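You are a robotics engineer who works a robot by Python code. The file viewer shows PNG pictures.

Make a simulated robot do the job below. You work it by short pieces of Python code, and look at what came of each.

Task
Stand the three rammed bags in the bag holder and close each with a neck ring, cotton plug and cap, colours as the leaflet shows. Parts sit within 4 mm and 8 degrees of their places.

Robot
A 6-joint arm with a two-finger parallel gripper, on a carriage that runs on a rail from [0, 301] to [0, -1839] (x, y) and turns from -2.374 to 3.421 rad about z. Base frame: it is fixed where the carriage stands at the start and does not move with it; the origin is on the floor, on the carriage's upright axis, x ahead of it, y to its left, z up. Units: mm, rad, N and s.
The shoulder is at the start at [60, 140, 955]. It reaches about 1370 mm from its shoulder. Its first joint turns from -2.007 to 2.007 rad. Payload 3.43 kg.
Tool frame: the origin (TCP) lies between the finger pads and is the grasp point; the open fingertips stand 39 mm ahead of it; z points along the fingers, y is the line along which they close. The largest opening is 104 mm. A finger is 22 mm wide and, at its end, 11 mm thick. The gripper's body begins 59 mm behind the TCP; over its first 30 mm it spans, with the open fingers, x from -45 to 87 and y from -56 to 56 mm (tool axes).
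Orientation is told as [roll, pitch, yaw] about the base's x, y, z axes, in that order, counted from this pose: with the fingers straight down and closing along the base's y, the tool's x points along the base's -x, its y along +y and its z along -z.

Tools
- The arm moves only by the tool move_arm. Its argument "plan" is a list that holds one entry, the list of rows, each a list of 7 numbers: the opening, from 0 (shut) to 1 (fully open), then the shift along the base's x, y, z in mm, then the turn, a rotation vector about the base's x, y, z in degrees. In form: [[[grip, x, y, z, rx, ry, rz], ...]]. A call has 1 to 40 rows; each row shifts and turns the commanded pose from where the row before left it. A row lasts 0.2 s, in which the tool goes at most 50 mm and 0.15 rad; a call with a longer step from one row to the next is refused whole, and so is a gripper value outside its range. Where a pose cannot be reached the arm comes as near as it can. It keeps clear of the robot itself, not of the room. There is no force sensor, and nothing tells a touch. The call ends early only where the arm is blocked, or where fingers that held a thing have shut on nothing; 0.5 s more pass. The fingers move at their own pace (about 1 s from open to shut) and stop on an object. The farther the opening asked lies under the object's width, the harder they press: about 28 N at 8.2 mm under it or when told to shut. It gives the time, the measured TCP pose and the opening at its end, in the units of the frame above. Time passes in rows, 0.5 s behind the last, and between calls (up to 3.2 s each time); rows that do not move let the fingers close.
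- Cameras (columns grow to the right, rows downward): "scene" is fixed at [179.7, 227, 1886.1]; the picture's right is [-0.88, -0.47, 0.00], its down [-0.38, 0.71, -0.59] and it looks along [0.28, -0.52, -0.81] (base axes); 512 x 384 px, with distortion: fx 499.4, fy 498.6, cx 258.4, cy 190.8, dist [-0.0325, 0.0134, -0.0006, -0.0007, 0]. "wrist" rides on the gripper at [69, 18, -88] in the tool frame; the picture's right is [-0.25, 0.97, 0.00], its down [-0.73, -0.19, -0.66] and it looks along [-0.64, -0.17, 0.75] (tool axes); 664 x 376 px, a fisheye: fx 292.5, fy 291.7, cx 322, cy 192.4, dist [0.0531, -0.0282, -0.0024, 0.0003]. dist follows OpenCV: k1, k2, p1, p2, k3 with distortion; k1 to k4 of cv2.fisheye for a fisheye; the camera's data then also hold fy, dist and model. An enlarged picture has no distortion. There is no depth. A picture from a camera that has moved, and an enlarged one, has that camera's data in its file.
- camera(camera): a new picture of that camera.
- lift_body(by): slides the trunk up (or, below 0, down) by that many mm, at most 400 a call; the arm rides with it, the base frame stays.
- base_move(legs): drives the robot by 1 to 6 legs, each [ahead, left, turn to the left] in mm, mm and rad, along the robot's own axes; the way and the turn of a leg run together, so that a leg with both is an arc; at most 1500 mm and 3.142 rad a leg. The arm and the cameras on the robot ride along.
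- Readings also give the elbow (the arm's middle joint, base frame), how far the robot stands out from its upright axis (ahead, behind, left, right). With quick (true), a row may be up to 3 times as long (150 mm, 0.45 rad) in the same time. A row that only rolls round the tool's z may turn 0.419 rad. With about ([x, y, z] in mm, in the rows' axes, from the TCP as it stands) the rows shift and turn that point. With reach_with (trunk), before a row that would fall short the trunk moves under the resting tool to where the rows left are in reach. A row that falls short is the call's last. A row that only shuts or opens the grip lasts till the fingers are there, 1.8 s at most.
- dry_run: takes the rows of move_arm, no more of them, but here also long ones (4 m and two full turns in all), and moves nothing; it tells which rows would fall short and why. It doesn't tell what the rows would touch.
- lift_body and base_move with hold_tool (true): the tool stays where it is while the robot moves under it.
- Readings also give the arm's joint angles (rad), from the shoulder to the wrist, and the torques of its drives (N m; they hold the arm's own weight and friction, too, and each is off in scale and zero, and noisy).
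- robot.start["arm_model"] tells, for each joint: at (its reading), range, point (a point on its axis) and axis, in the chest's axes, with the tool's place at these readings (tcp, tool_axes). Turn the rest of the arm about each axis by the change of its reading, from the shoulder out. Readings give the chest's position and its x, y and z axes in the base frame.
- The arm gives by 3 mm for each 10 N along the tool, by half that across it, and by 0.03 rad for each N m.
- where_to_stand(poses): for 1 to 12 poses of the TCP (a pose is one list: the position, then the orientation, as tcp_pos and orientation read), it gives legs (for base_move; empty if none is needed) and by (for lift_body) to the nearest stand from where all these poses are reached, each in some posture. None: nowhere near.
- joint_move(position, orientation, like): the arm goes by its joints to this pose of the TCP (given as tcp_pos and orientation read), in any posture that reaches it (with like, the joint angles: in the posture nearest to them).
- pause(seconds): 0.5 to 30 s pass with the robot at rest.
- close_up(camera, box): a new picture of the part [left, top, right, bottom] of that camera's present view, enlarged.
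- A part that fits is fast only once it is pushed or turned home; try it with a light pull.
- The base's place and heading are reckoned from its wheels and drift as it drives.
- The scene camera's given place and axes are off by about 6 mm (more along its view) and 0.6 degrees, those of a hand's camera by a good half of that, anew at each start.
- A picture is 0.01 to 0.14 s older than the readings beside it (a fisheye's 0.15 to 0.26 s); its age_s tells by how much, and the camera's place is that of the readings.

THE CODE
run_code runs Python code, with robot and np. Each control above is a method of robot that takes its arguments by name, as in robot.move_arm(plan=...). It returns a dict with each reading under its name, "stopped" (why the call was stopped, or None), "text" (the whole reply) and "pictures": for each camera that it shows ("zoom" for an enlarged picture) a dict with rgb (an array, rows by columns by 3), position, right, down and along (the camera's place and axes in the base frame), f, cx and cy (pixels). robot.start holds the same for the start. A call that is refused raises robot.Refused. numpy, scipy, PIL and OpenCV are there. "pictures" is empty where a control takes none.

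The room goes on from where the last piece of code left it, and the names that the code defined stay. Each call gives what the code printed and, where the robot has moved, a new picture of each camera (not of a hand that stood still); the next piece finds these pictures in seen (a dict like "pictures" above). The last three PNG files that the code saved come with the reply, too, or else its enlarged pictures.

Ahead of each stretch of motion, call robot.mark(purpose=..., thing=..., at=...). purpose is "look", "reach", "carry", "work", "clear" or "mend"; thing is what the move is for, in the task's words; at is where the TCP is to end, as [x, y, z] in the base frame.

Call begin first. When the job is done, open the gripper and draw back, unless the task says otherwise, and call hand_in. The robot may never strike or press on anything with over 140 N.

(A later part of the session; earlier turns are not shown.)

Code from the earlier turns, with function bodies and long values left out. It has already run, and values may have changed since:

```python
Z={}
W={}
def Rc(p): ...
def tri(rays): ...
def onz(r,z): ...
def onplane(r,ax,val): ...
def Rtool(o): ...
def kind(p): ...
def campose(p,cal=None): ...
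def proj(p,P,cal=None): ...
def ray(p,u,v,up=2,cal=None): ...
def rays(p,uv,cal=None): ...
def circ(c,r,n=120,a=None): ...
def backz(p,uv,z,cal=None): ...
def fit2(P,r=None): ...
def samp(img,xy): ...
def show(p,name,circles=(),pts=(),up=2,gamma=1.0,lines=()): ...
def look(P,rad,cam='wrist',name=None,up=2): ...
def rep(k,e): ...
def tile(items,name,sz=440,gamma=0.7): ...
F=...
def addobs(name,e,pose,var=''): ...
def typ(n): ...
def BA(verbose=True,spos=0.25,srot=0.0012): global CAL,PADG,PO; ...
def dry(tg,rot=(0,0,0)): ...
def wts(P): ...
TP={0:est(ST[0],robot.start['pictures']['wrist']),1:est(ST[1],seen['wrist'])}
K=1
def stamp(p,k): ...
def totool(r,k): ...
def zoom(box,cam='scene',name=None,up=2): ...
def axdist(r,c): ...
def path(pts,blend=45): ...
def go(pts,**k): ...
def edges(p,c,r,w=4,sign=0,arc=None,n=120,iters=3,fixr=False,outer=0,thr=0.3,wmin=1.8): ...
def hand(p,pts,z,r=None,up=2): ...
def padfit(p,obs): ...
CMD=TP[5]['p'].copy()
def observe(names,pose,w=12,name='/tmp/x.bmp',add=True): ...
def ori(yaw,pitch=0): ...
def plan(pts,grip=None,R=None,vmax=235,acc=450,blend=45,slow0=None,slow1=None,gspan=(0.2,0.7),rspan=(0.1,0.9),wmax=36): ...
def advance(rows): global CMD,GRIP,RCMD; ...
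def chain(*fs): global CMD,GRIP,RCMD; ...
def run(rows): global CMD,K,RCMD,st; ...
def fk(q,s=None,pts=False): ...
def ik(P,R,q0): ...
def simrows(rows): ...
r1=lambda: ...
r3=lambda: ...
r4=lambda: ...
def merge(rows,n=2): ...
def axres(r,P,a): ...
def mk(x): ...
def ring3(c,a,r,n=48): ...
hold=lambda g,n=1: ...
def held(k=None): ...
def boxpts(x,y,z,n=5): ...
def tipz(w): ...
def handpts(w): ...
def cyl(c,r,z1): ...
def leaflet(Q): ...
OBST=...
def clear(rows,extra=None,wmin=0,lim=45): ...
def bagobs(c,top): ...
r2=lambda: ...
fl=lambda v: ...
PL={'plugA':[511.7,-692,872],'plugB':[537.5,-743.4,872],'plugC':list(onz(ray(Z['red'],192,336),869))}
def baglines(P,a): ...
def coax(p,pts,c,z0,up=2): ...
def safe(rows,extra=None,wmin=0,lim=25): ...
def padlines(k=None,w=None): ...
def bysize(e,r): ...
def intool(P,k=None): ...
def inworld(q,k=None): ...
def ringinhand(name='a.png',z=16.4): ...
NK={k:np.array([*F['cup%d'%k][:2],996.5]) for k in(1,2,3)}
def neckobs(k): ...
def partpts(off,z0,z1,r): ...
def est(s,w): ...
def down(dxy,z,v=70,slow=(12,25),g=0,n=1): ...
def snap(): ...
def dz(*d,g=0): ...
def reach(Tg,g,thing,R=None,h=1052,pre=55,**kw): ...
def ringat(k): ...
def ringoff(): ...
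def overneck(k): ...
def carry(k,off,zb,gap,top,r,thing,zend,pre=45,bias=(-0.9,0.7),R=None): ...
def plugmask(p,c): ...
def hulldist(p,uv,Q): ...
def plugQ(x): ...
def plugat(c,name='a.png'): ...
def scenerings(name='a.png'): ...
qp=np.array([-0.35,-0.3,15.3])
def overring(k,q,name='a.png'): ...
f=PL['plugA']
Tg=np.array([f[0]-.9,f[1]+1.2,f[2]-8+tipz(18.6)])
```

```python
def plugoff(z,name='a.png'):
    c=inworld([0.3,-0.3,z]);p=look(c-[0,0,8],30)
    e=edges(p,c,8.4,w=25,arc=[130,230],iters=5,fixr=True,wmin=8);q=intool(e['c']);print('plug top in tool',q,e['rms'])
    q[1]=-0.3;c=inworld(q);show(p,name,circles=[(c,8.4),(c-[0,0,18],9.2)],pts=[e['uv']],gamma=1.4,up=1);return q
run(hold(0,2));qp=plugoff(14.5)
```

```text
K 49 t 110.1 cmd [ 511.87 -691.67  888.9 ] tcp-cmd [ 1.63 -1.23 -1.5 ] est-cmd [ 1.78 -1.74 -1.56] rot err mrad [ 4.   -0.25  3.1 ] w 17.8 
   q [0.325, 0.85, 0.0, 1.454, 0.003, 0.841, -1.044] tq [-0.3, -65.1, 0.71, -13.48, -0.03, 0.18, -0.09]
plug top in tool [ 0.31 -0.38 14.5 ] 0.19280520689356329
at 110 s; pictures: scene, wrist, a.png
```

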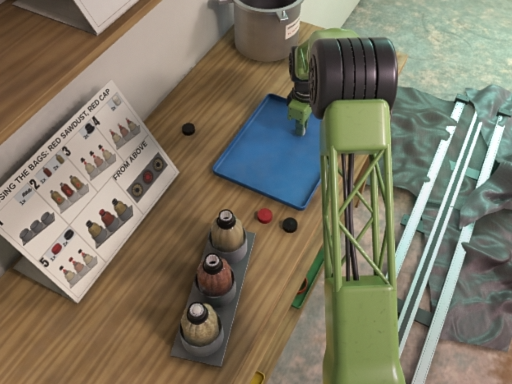

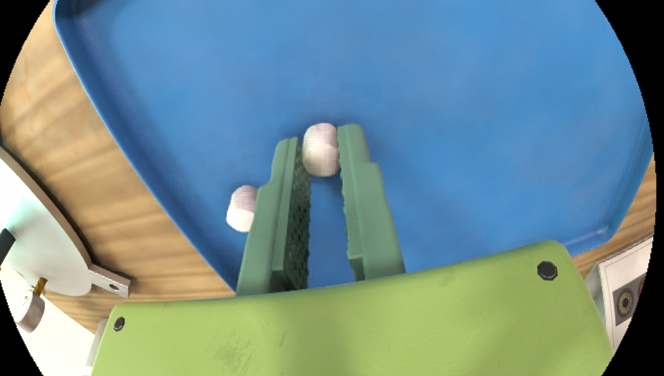

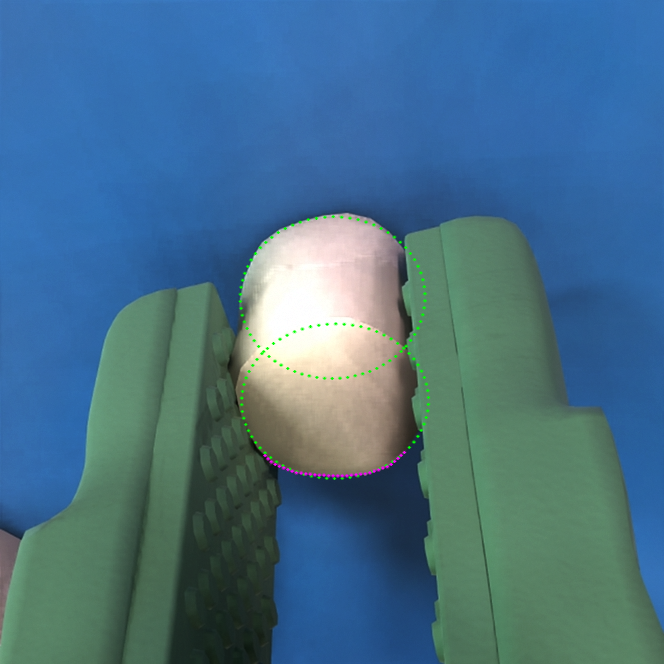

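```python
del OBST['plugA'];qp[0]=0.45
run(carry(2,qp[:2],35.8,9,997.8,9.5,'second cotton plug',1023))
cc=overring(2,qp)
```

```text
21 rows; clearances {('finger', 'table'): (18.1, 0), ('held', 'table'): (6.1, 0), ('held', 'bag2'): (7.8, 20), ('held', 'ring2'): (8.3, 20), ('finger', 'bag2'): (19.8, 20), ('finger', 'ring2'): (20.3, 20)}
K 50 t 114.5 cmd [ 479.85 -163.3  1042.6 ] tcp-cmd [ 0.95  0.   -0.3 ] est-cmd [ 2.07 -0.66 -0.49] rot err mrad [ 2.34 -1.    4.1 ] w 17.8 
   q [-0.168, 0.248, 0.0, 2.3, 0.005, 0.593, -0.555] tq [-0.88, -30.14, 0.73, -11.1, -0.08, 0.18, -0.03]
flange [ 480.77 -164.05  973.1 ] r 21.66 rms 0.07 n 67
flange by z [ 480.77 -164.05  973.1 ] by size [ 480.03 -163.87  974.8 ] | part [ 481.49 -164.23 1027.61] | tool z of flange 69.00592176144859
at 115 s; pictures: scene, wrist, a.png
```

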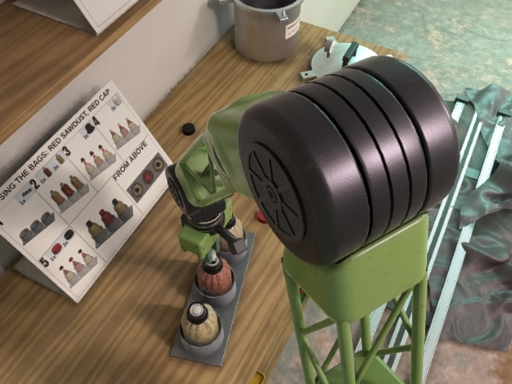

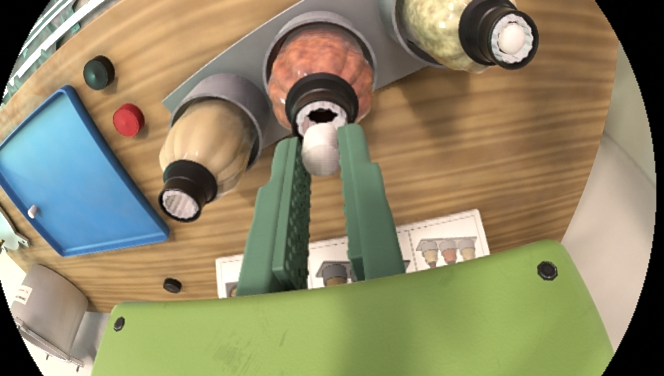

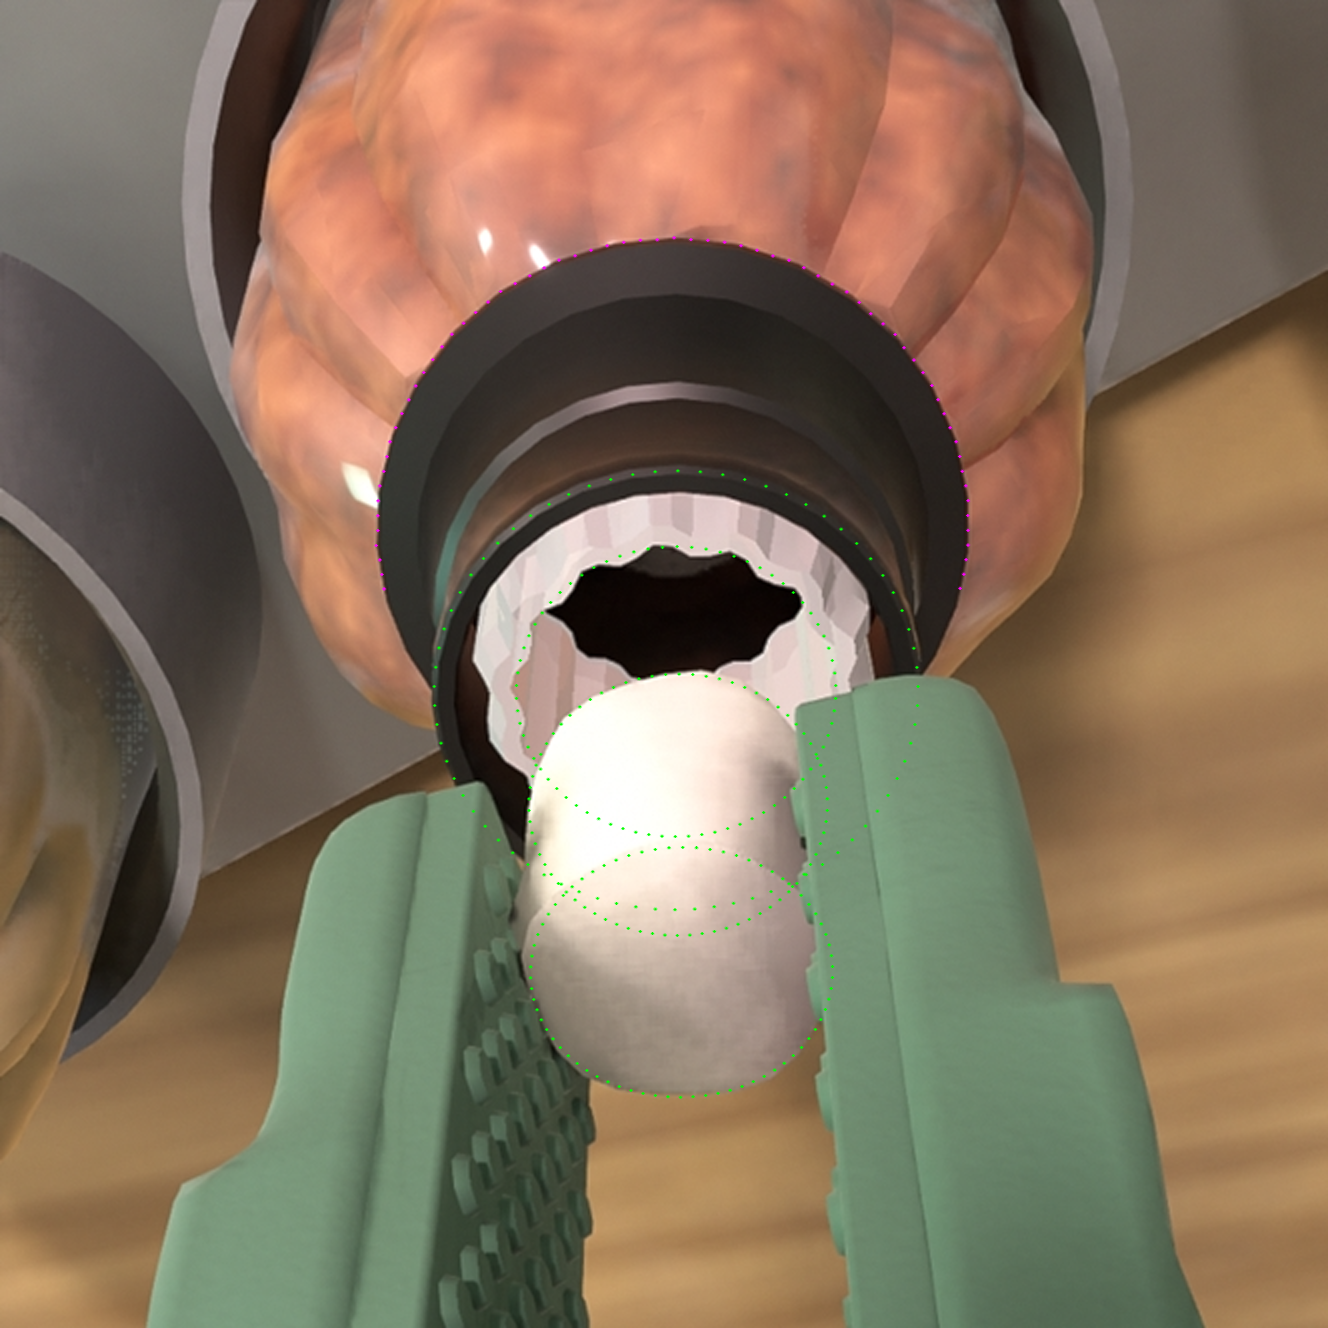

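```python
def plugin(k,dxy,thing):
    run(down(dxy,1023.3,v=35,slow=(12,22)));s1=snap()
    assert TP[K]['p'][2]-CMD[2]<2.0,'resistance'
    robot.mark(purpose='clear',thing=thing,at=fl([CMD[0],CMD[1],1048]))
    run([[25/104,0,0,0.6,0,0,0]]+hold(25/104,2));s2=snap()
    tile([(s1,[],[]),(s2,[],[])],'a.png',sz=560,gamma=1)
plugin(2,[-0.5,0.1],'second cotton plug')
```

```text
K 51 t 115.9 cmd [ 479.35 -163.2  1023.3 ] tcp-cmd [ 1.25 -0.7   0.5 ] est-cmd [ 1.48 -1.34  0.53] rot err mrad [ 3.05 -0.9   5.03] w 17.8 
   q [-0.166, 0.272, 0.0, 2.321, 0.005, 0.548, -0.559] tq [-0.39, -30.49, 0.7, -9.58, -0.04, 0.22, -0.03]
K 52 t 116.9 cmd [ 479.35 -163.2  1023.9 ] tcp-cmd [ 1.15 -1.4   1.7 ] est-cmd [ 1.15 -1.32  0.99] rot err mrad [3.49 0.19 4.37] w 24.0 
   q [-0.166, 0.271, 0.0, 2.321, 0.005, 0.552, -0.557] tq [-0.4, -29.14, 0.77, -9.07, 0.08, 0.1, -0.11]
at 117 s; pictures: scene, wrist, a.png
```

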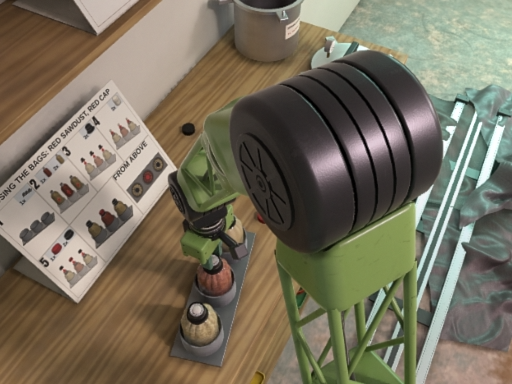

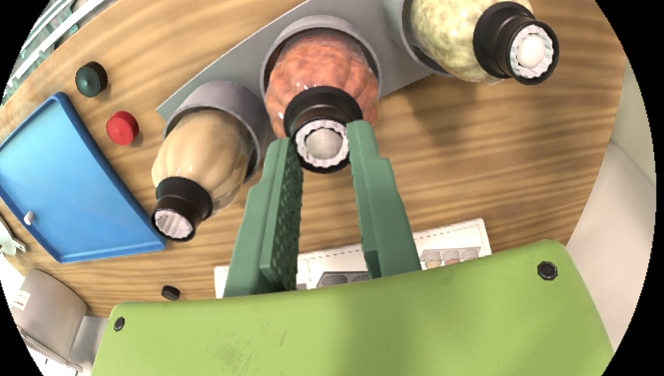

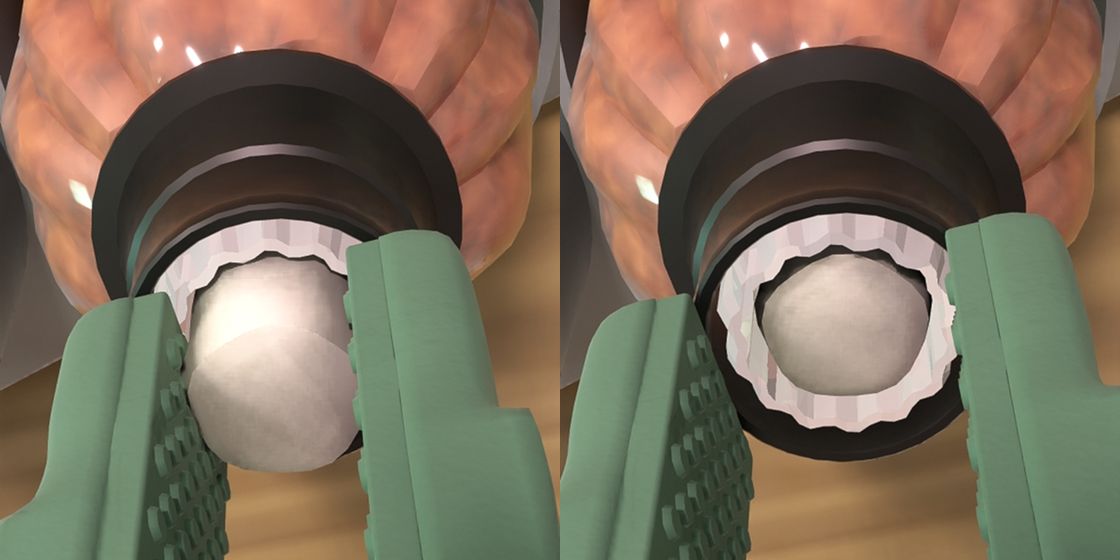

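```python
f=PL['plugB'];Tg=np.array([f[0]-1.1,f[1]+1.6,f[2]-7.2+tipz(18.6)])
run(reach(Tg,36/104,'third cotton plug',h=1048));p=plugat(f)
```

```text
20 rows; clearances {('finger', 'bag2'): (2.6, 0), ('finger', 'ring2'): (3.1, 0), ('finger', 'bag3'): (24.0, 5), ('finger', 'ring3'): (23.6, 5), ('finger', 'plugB'): (6.8, 17), ('finger', 'table'): (13.8, 19)}
K 53 t 121.2 cmd [ 538.04 -741.92  889.73] tcp-cmd [-1.04  2.32 -0.73] est-cmd [ 0.98  1.45 -0.98] rot err mrad [ 1.89  0.6  -3.38] w 36.2 
   q [0.326, 0.918, 0.0, 1.283, 0.002, 0.942, -1.038] tq [-1.05, -68.15, 0.88, -13.76, -0.03, 0.09, -0.1]
model in tool [-0.14 -3.08 15.79]
at 121 s; pictures: scene, wrist, a.png
```

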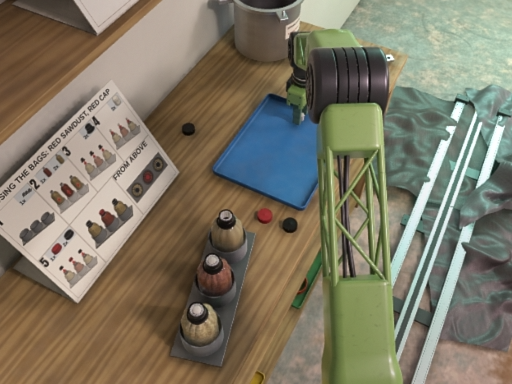

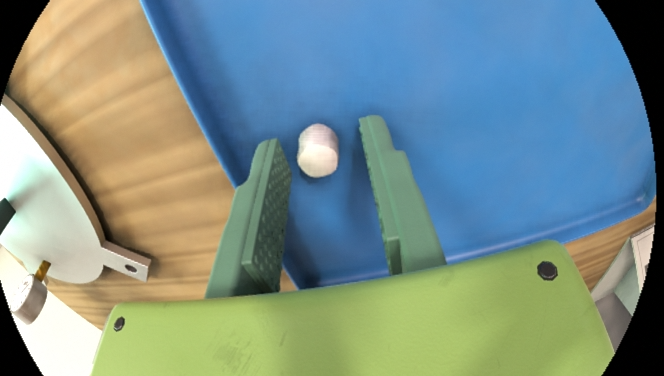

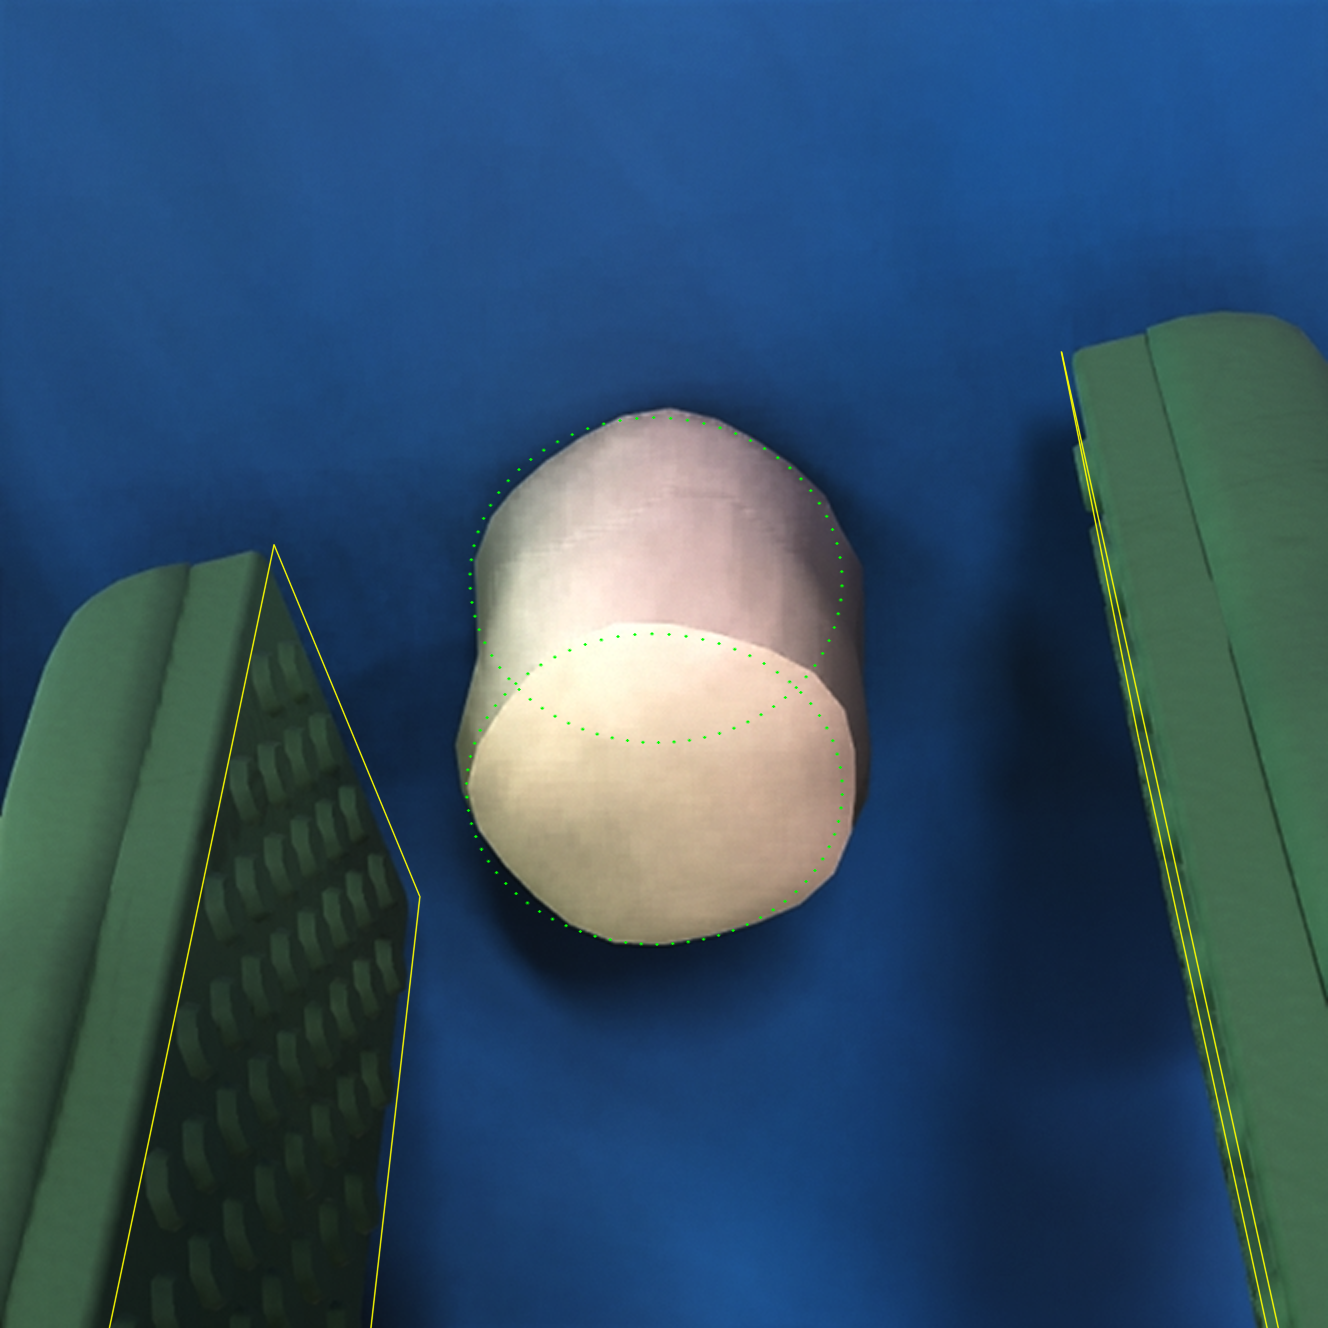

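```python
run([[31/104,0,-2.0,0,0,0,0]]+hold(0,2));qp=plugoff(TP[K]['p'][2]-f[2])
```

```text
K 54 t 122.0 cmd [ 538.04 -743.92  889.73] tcp-cmd [ 0.36  2.02 -1.13] est-cmd [ 0.67  1.39 -0.95] rot err mrad [ 2.39  0.59 -2.86] w 17.4 
   q [0.328, 0.92, 0.0, 1.278, 0.002, 0.946, -1.04] tq [-0.33, -68.73, 0.72, -14.08, 0.0, 0.14, -0.07]
plug top in tool [-0.24 -0.41 15.82] 0.16152071071819243
at 122 s; pictures: scene, wrist, a.png
```

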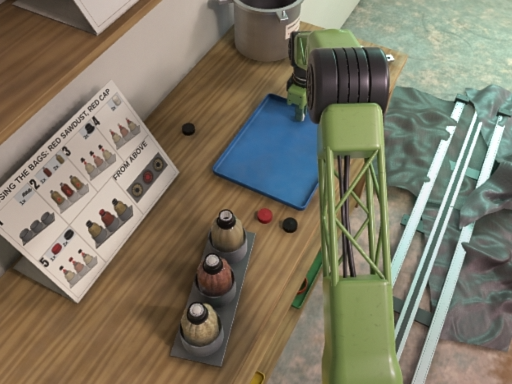

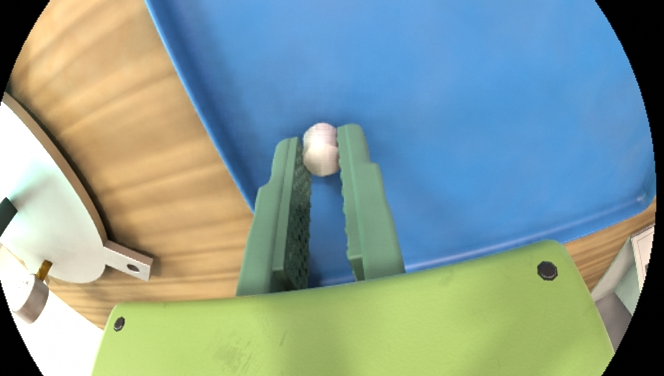

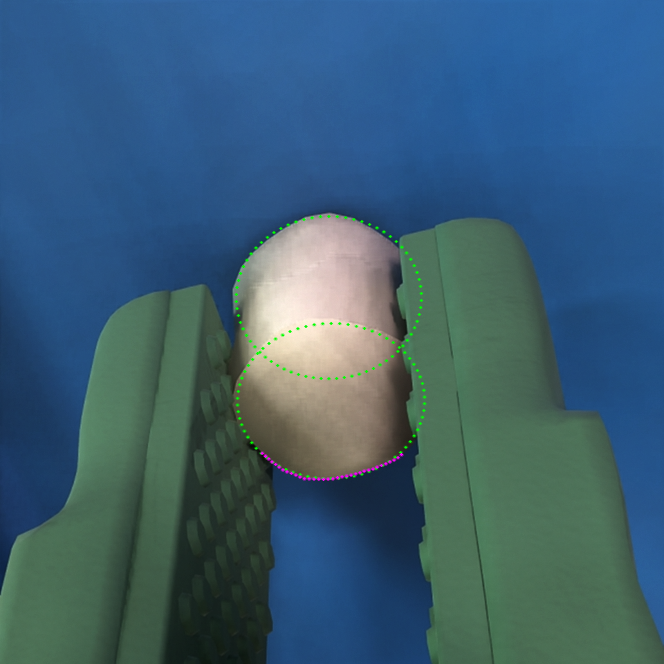

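```python
del OBST['plugB'];qp=np.array([0.15,-0.3,15.3])
run(carry(3,qp[:2],36.5,9,997.8,9.5,'third cotton plug',1023,bias=(-1.0,0.3)))
cc=overring(3,qp)
```

```text
19 rows; clearances {('finger', 'table'): (19.1, 0), ('held', 'table'): (6.3, 0), ('held', 'bag3'): (7.8, 17), ('held', 'ring3'): (8.3, 17), ('finger', 'bag3'): (20.5, 17), ('finger', 'ring3'): (21.0, 17)}
K 55 t 125.9 cmd [ 508.95 -270.8  1043.3 ] tcp-cmd [ 1.55  0.6  -0.9 ] est-cmd [ 1.24 -0.42 -1.9 ] rot err mrad [ 3.09  1.29 -2.31] w 17.4 
   q [-0.038, 0.342, 0.0, 2.135, 0.003, 0.667, -0.675] tq [0.12, -38.21, 0.91, -11.45, 0.08, 0.16, -0.13]
flange [ 509.26 -271.07  973.1 ] r 21.33 rms 0.06 n 67
flange by z [ 509.26 -271.07  973.1 ] by size [ 509.6  -271.15  972.32] | part [ 510.02 -271.48 1026.1 ] | tool z of flange 68.29858698226592
at 126 s; pictures: scene, wrist, a.png
```

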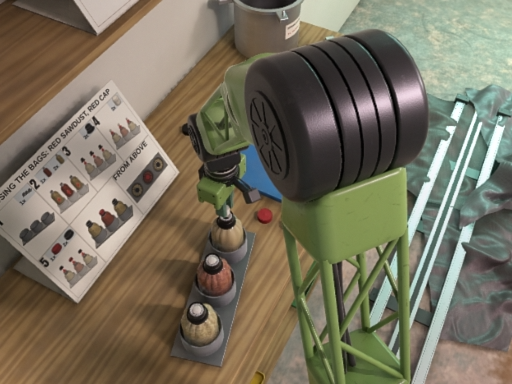

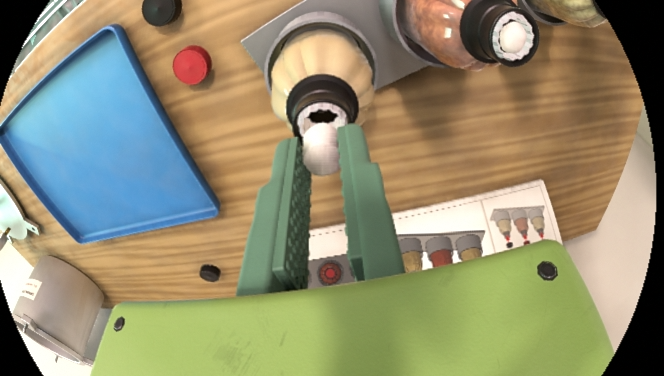

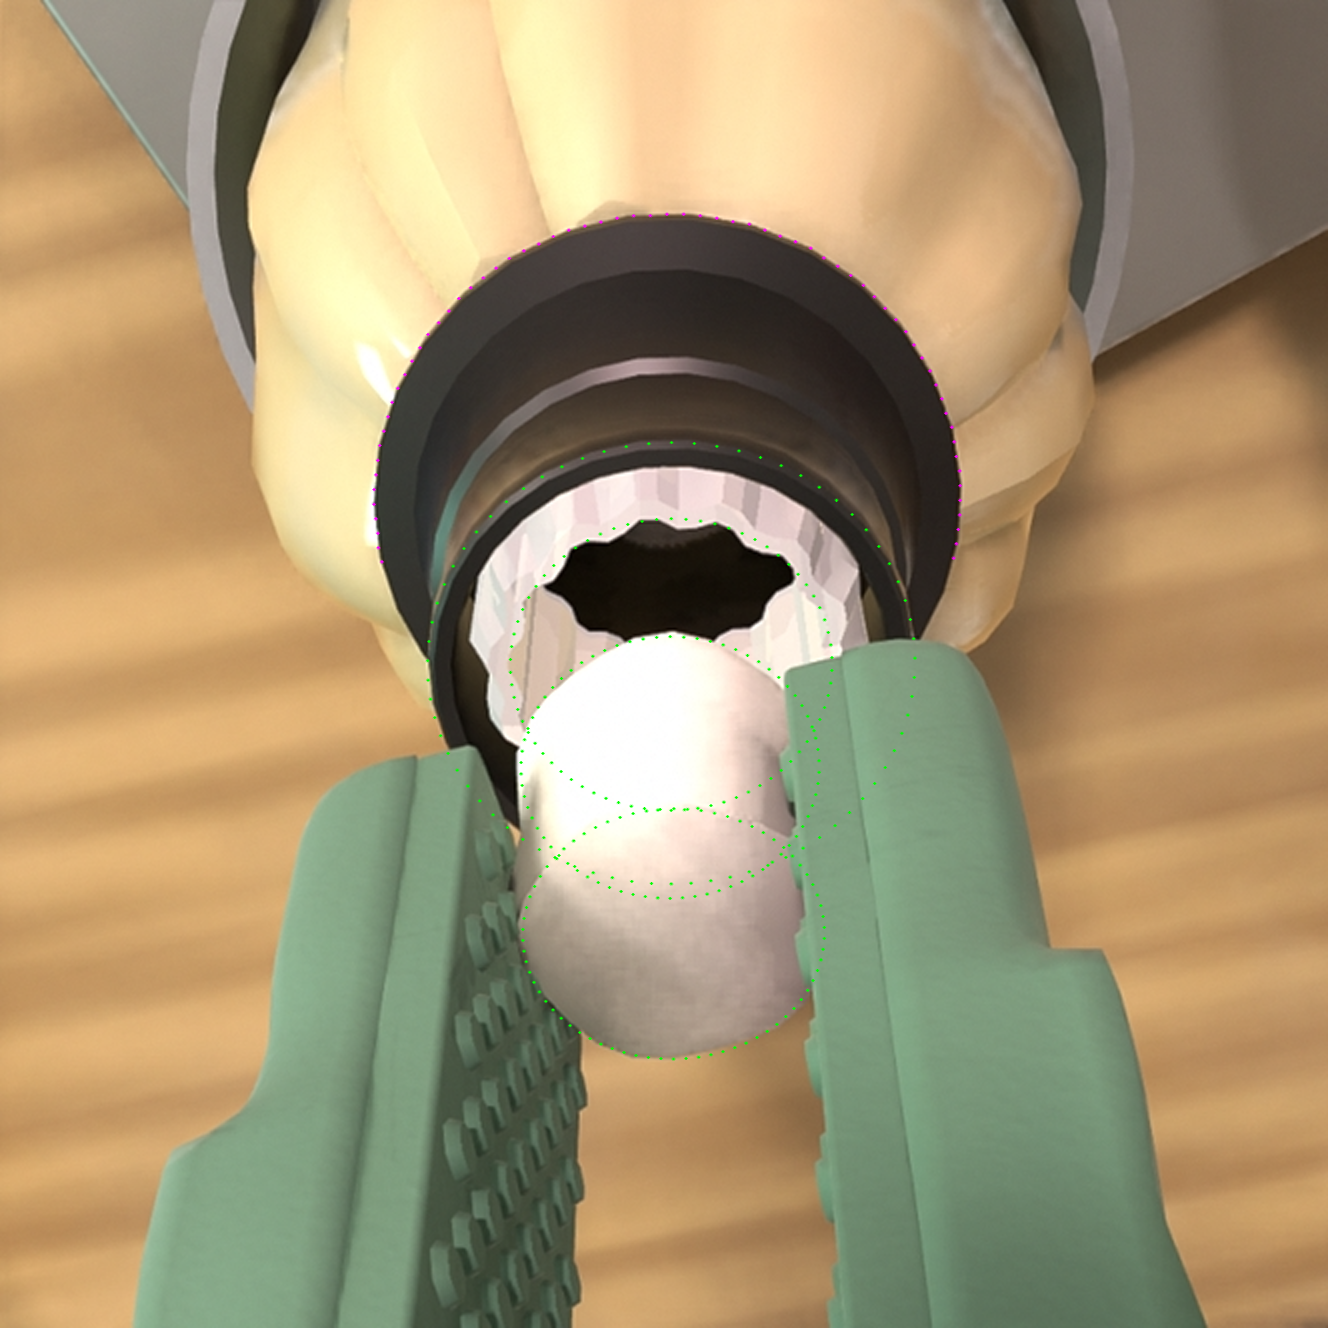

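```python
plugin(3,[-0.3,0.2],'third cotton plug')
W['capR57']=look(np.array(F['capR'][:3])-[0,0,6],28,name='b.png')
W['caps57']=zoom([90,0,230,120],'wrist',name='c.png')
```

```text
K 56 t 127.2 cmd [ 508.65 -270.6  1023.3 ] tcp-cmd [ 2.25 -0.5   0.7 ] est-cmd [ 1.6  -0.91 -0.25] rot err mrad [ 1.43 -0.32 -3.2 ] w 17.4 
   q [-0.038, 0.363, 0.0, 2.154, 0.003, 0.625, -0.675] tq [-0.54, -35.16, 0.96, -9.57, 0.17, 0.31, -0.14]
K 57 t 128.2 cmd [ 508.65 -270.6  1023.9 ] tcp-cmd [0.75 0.2  1.1 ] est-cmd [ 1.44 -0.76  0.69] rot err mrad [ 0.96 -0.07 -2.03] w 24.8 
   q [-0.038, 0.361, 0.0, 2.152, 0.002, 0.628, -0.675] tq [-0.42, -35.2, 1.03, -10.08, 0.07, 0.16, -0.12]
at 128 s; pictures: scene, wrist, a.png, b.png, c.png
```

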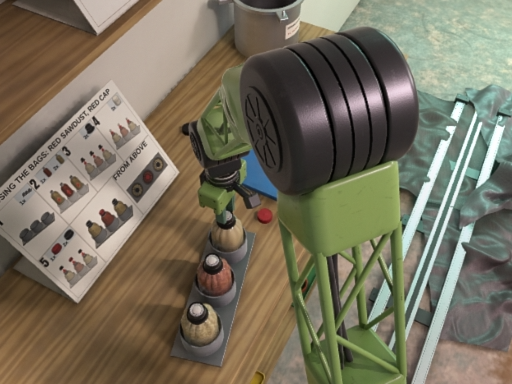

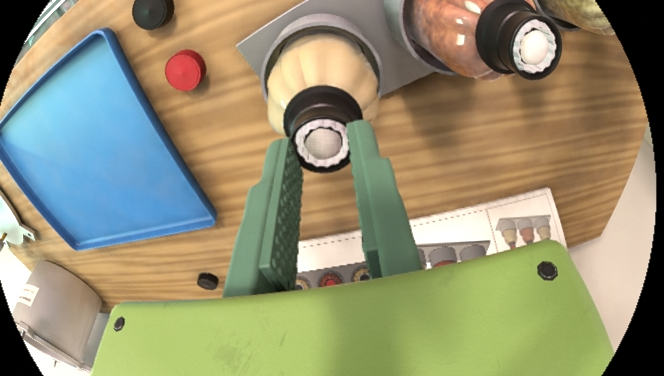

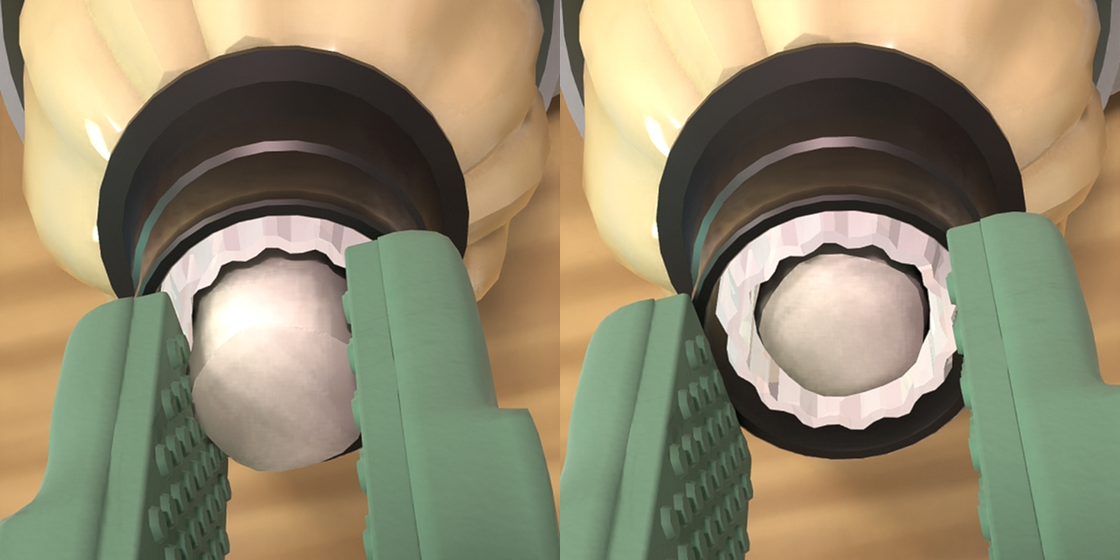

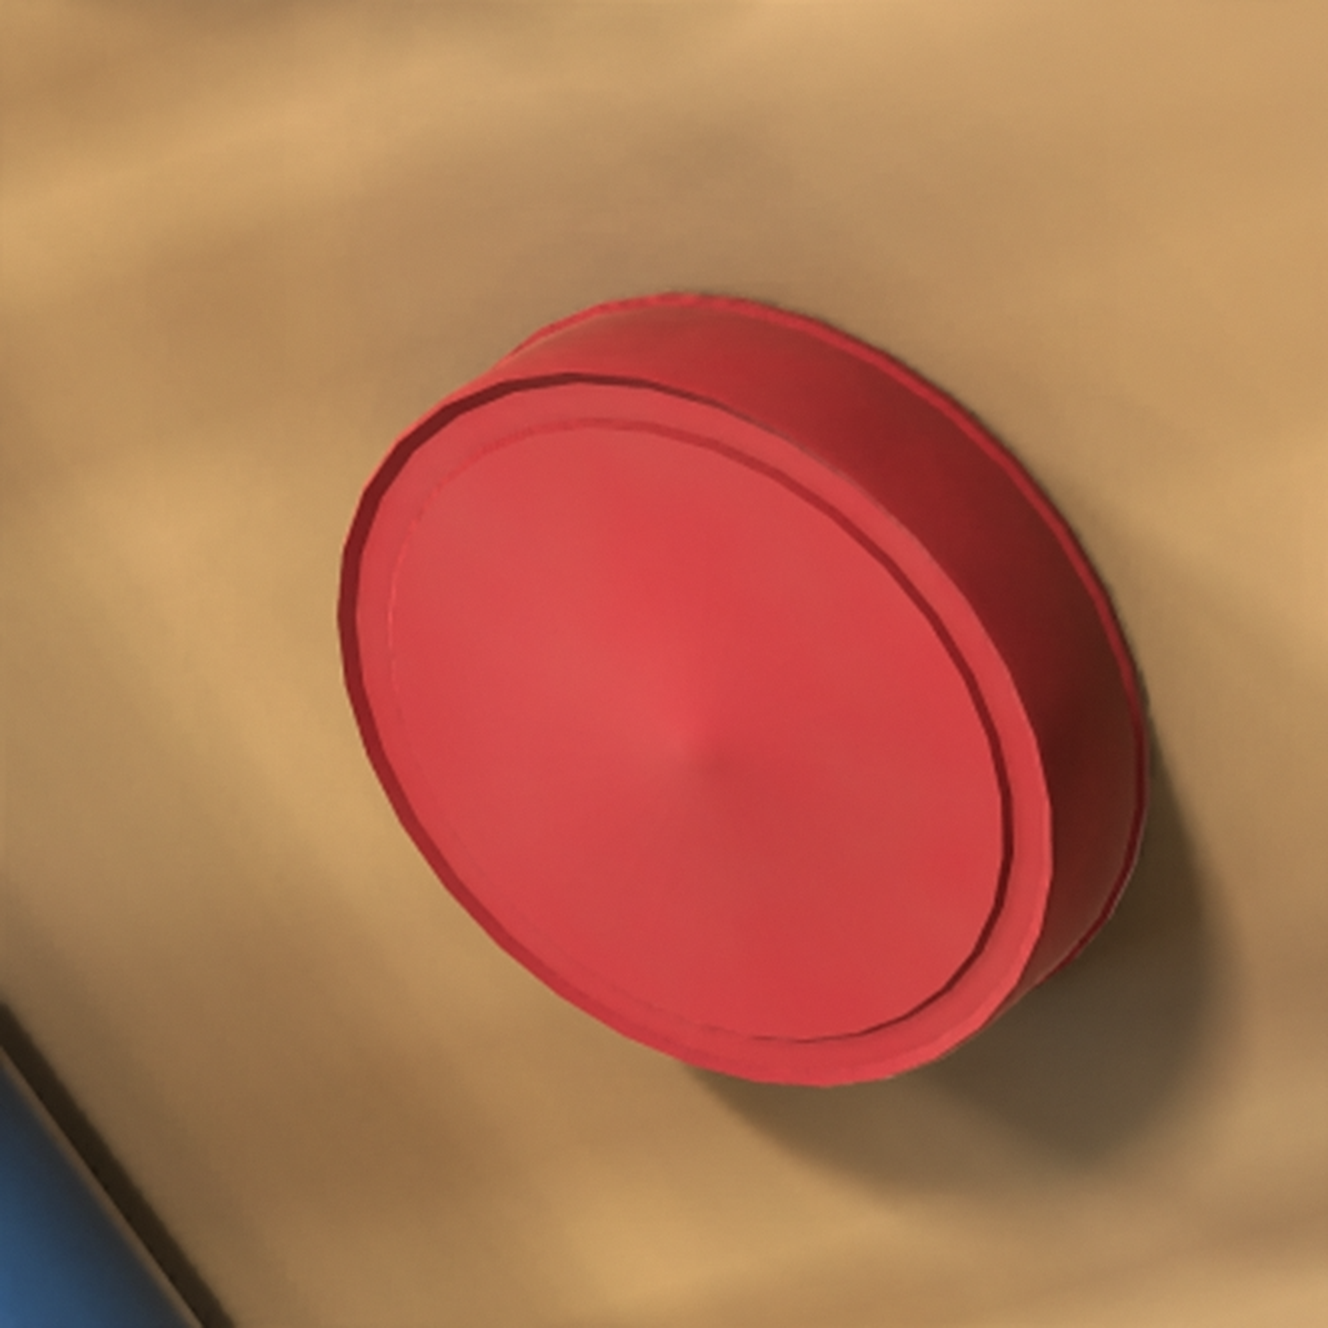

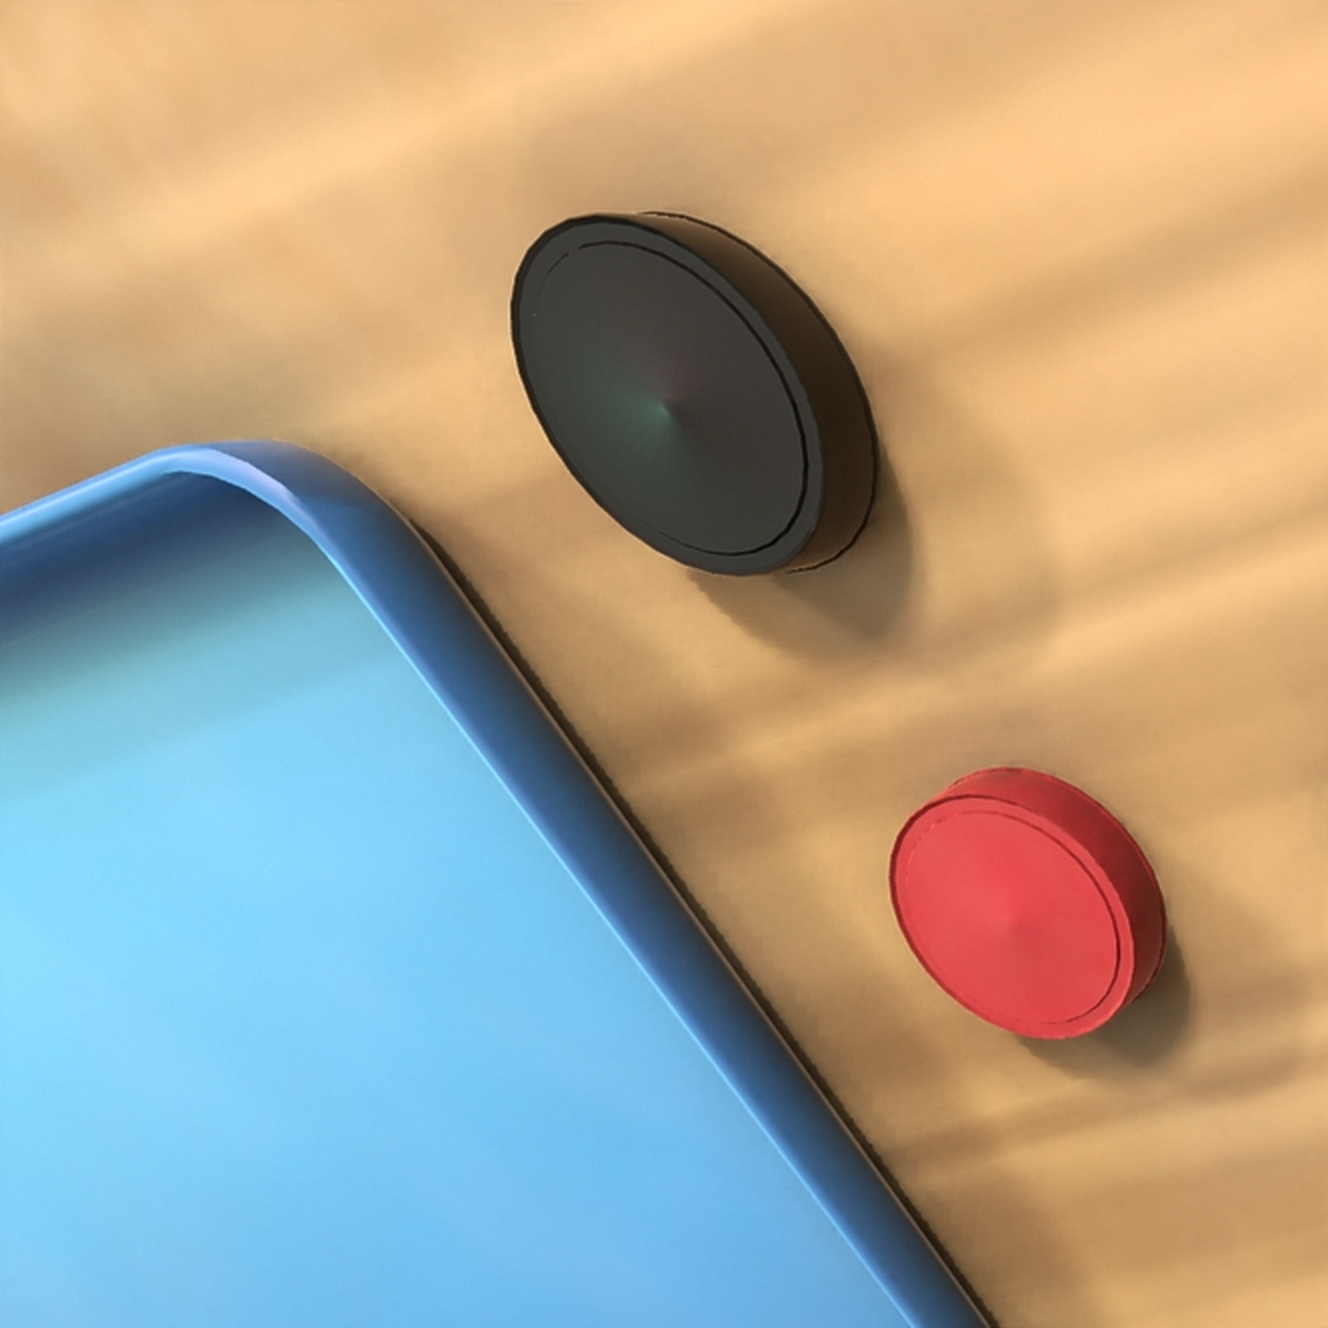

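```python
p=W['capR57'];e=edges(p,F['capR'][:3],18.3,w=20,arc=[80,280],outer=1,wmin=5,iters=5);rep('capR',e);c=e['c']
for nm,pts in {'bottom':[(690,291),(600,305),(800,313),(900,360),(1000,445),(1080,550),(1135,665),(1148,780),(1125,895),(535,333)],
 'lip top':[(690,307),(800,328),(900,375),(1000,462),(1075,563),(1128,680),(1138,785)],
 'top':[(580,383),(480,400),(385,487),(357,610),(700,402),(830,466),(940,565),(1020,700),(1051,840),(1025,965)]}.items():print(nm,coax(p,pts,c,855))
p=W['caps57']
print('tray foot',[onz(ray(p,*q),849) for q in[(420,530),(700,915),(980,1310)]])
print('tray rim',[onz(ray(p,*q),866) for q in[(330,545),(600,895),(915,1320)]])
```

```text
capR [ 475.88 -394.51  862.1 ] r 18.35 rms 0.06 n 64
bottom [-13.45  19.24   0.1 ]
lip top [-13.12  18.68   0.09]
top [-0.73 17.78  0.17]
tray foot [array([ 409.06, -451.99,  849.  ]), array([ 463.09, -451.39,  849.  ]), array([ 539.5 , -451.93,  849.  ])]
tray rim [array([ 409.19, -452.37,  866.  ]), array([ 455.12, -451.45,  866.  ]), array([ 531.73, -452.21,  866.  ])]
at 128 s; pictures: none, as the robot has not moved
```

```python
OBST['tray']=lambda Q:np.sqrt(np.maximum(np.maximum(385-Q[:,0],Q[:,0]-680),0)**2+np.maximum(np.maximum(Q[:,1]+451,-795-Q[:,1]),0)**2+np.maximum(Q[:,2]-867,0)**2)
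def capat(k):
    f=F[k];p=look(f[:3],42);e=edges(p,f[:3],18.3,w=30,arc=[105,255],sign=0,wmin=4,iters=6);e=edges(p,e['c'],e['r'],w=8,arc=[100,260],outer=1,wmin=6,iters=3);rep(k,e);q=intool(e['c']);print('in tool',q,'by size',intool(bysize(e,18.32)))
    show(p,'a.png',pts=[e['uv']],lines=padlines(),gamma=.8,up=1);return q
f=F['capK2'];Tg=np.array([f[0]-.8,f[1]+.6,881.0])
run(reach(Tg,50/104,'first black cap',h=1046));q=capat('capK2')
```

```text
16 rows; clearances {('finger', 'bag3'): (2.6, 0), ('finger', 'ring3'): (3.1, 0), ('finger', 'capK2'): (5.3, 13), ('finger', 'table'): (2.6, 14)}
K 58 t 131.7 cmd [ 802.57 -556.38  881.  ] tcp-cmd [ 2.23 -0.22 -0.9 ] est-cmd [ 1.71 -0.97 -0.89] rot err mrad [-0.95  2.97 -3.57] w 49.6 
   q [0.0, 0.967, 0.0, 1.185, -0.003, 0.991, -0.709] tq [-0.64, -70.81, 1.03, -14.61, -0.04, 0.16, -0.01]
capK2 [ 804.02 -556.75  862.1 ] r 18.40 rms 0.03 n 51
in tool [ 0.21  0.61 18.01] by size [ 0.5   0.68 17.57]
at 132 s; pictures: scene, wrist, a.png
```

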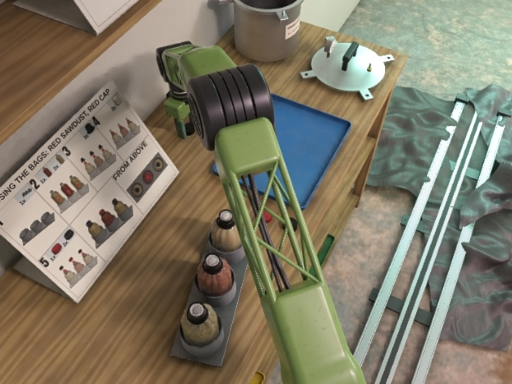

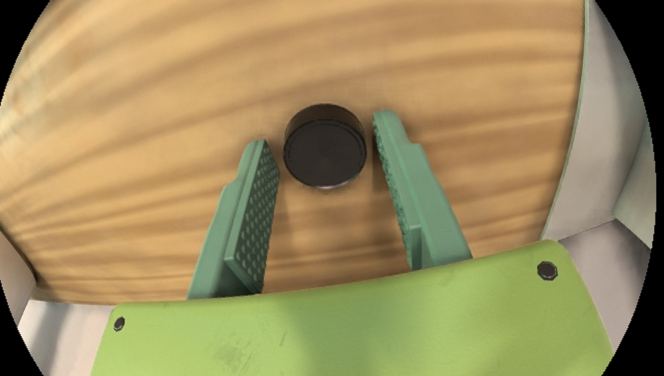

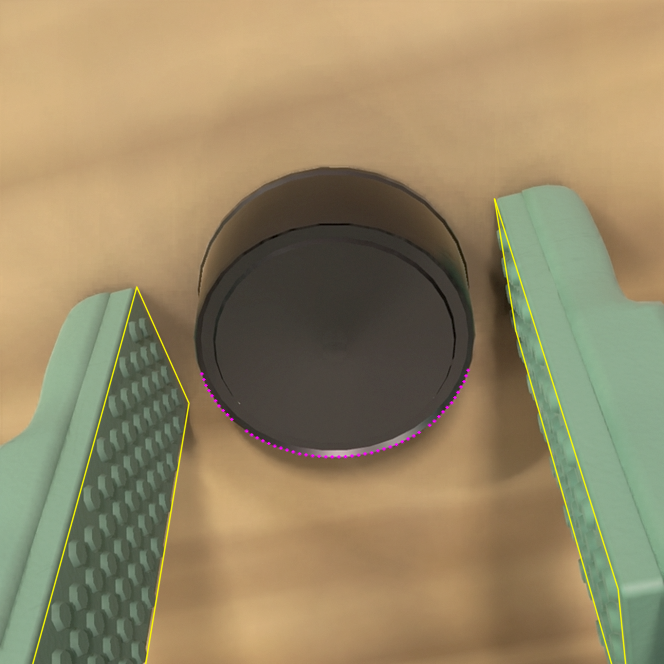

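```python
def capoff(z,name='a.png',x0=0.4):
    c=inworld([x0,-0.3,z]);p=look(c-[0,0,5],34)
    e=edges(p,c,18.32,w=25,arc=[120,240],wmin=4,iters=5,fixr=True);e=edges(p,e['c'],18.32,w=8,arc=[120,240],outer=1,wmin=6,fixr=True)
    e2=edges(p,e['c']-[0,0,13.45],19.22,w=12,arc=[-70,70],sign=1,iters=4,fixr=True)
    q=intool(e['c']);q2=intool(e2['c']);print('cap top',q,round(e['rms'],2),'bottom',q2,round(e2['rms'],2))
    show(p,name,pts=[e['uv'],e2['uv']],gamma=.7,up=1);return q2
print('before');capoff(17.7,'/tmp/x.bmp')
run(hold(0,2));qc=capoff(17.6);scenerings('b.png')
```

```text
before
cap top [ 1.18 -0.14 17.7 ] 0.38 bottom [ 0.79  0.79 31.15] 0.08
K 59 t 132.6 cmd [ 802.57 -556.38  881.  ] tcp-cmd [ 2.33 -0.22 -1.2 ] est-cmd [ 1.75 -0.97 -1.01] rot err mrad [-0.95  3.01 -3.57] w 36.1 
   q [0.0, 0.967, 0.0, 1.185, -0.003, 0.991, -0.709] tq [-0.37, -70.72, 0.63, -14.85, 0.06, 0.2, -0.14]
cap top [ 1.55 -1.26 17.6 ] 0.33 bottom [ 1.02 -0.26 31.05] 0.06
1 top [0.26 0.06 0.  ] 0.05 flange [  0.52  -0.15 -24.5 ] 0.09 cup [-1.8   1.93]
2 top [-0.88  0.99  0.  ] 0.12 flange [ -0.64   0.7  -24.5 ] 0.1 cup [-1.12  1.5 ]
3 top [-0.21 -0.12  0.  ] 0.06 flange [ -0.1   -0.37 -24.5 ] 0.1 cup [-0.04 -0.03]
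at 133 s; pictures: scene, wrist, a.png, b.png
```

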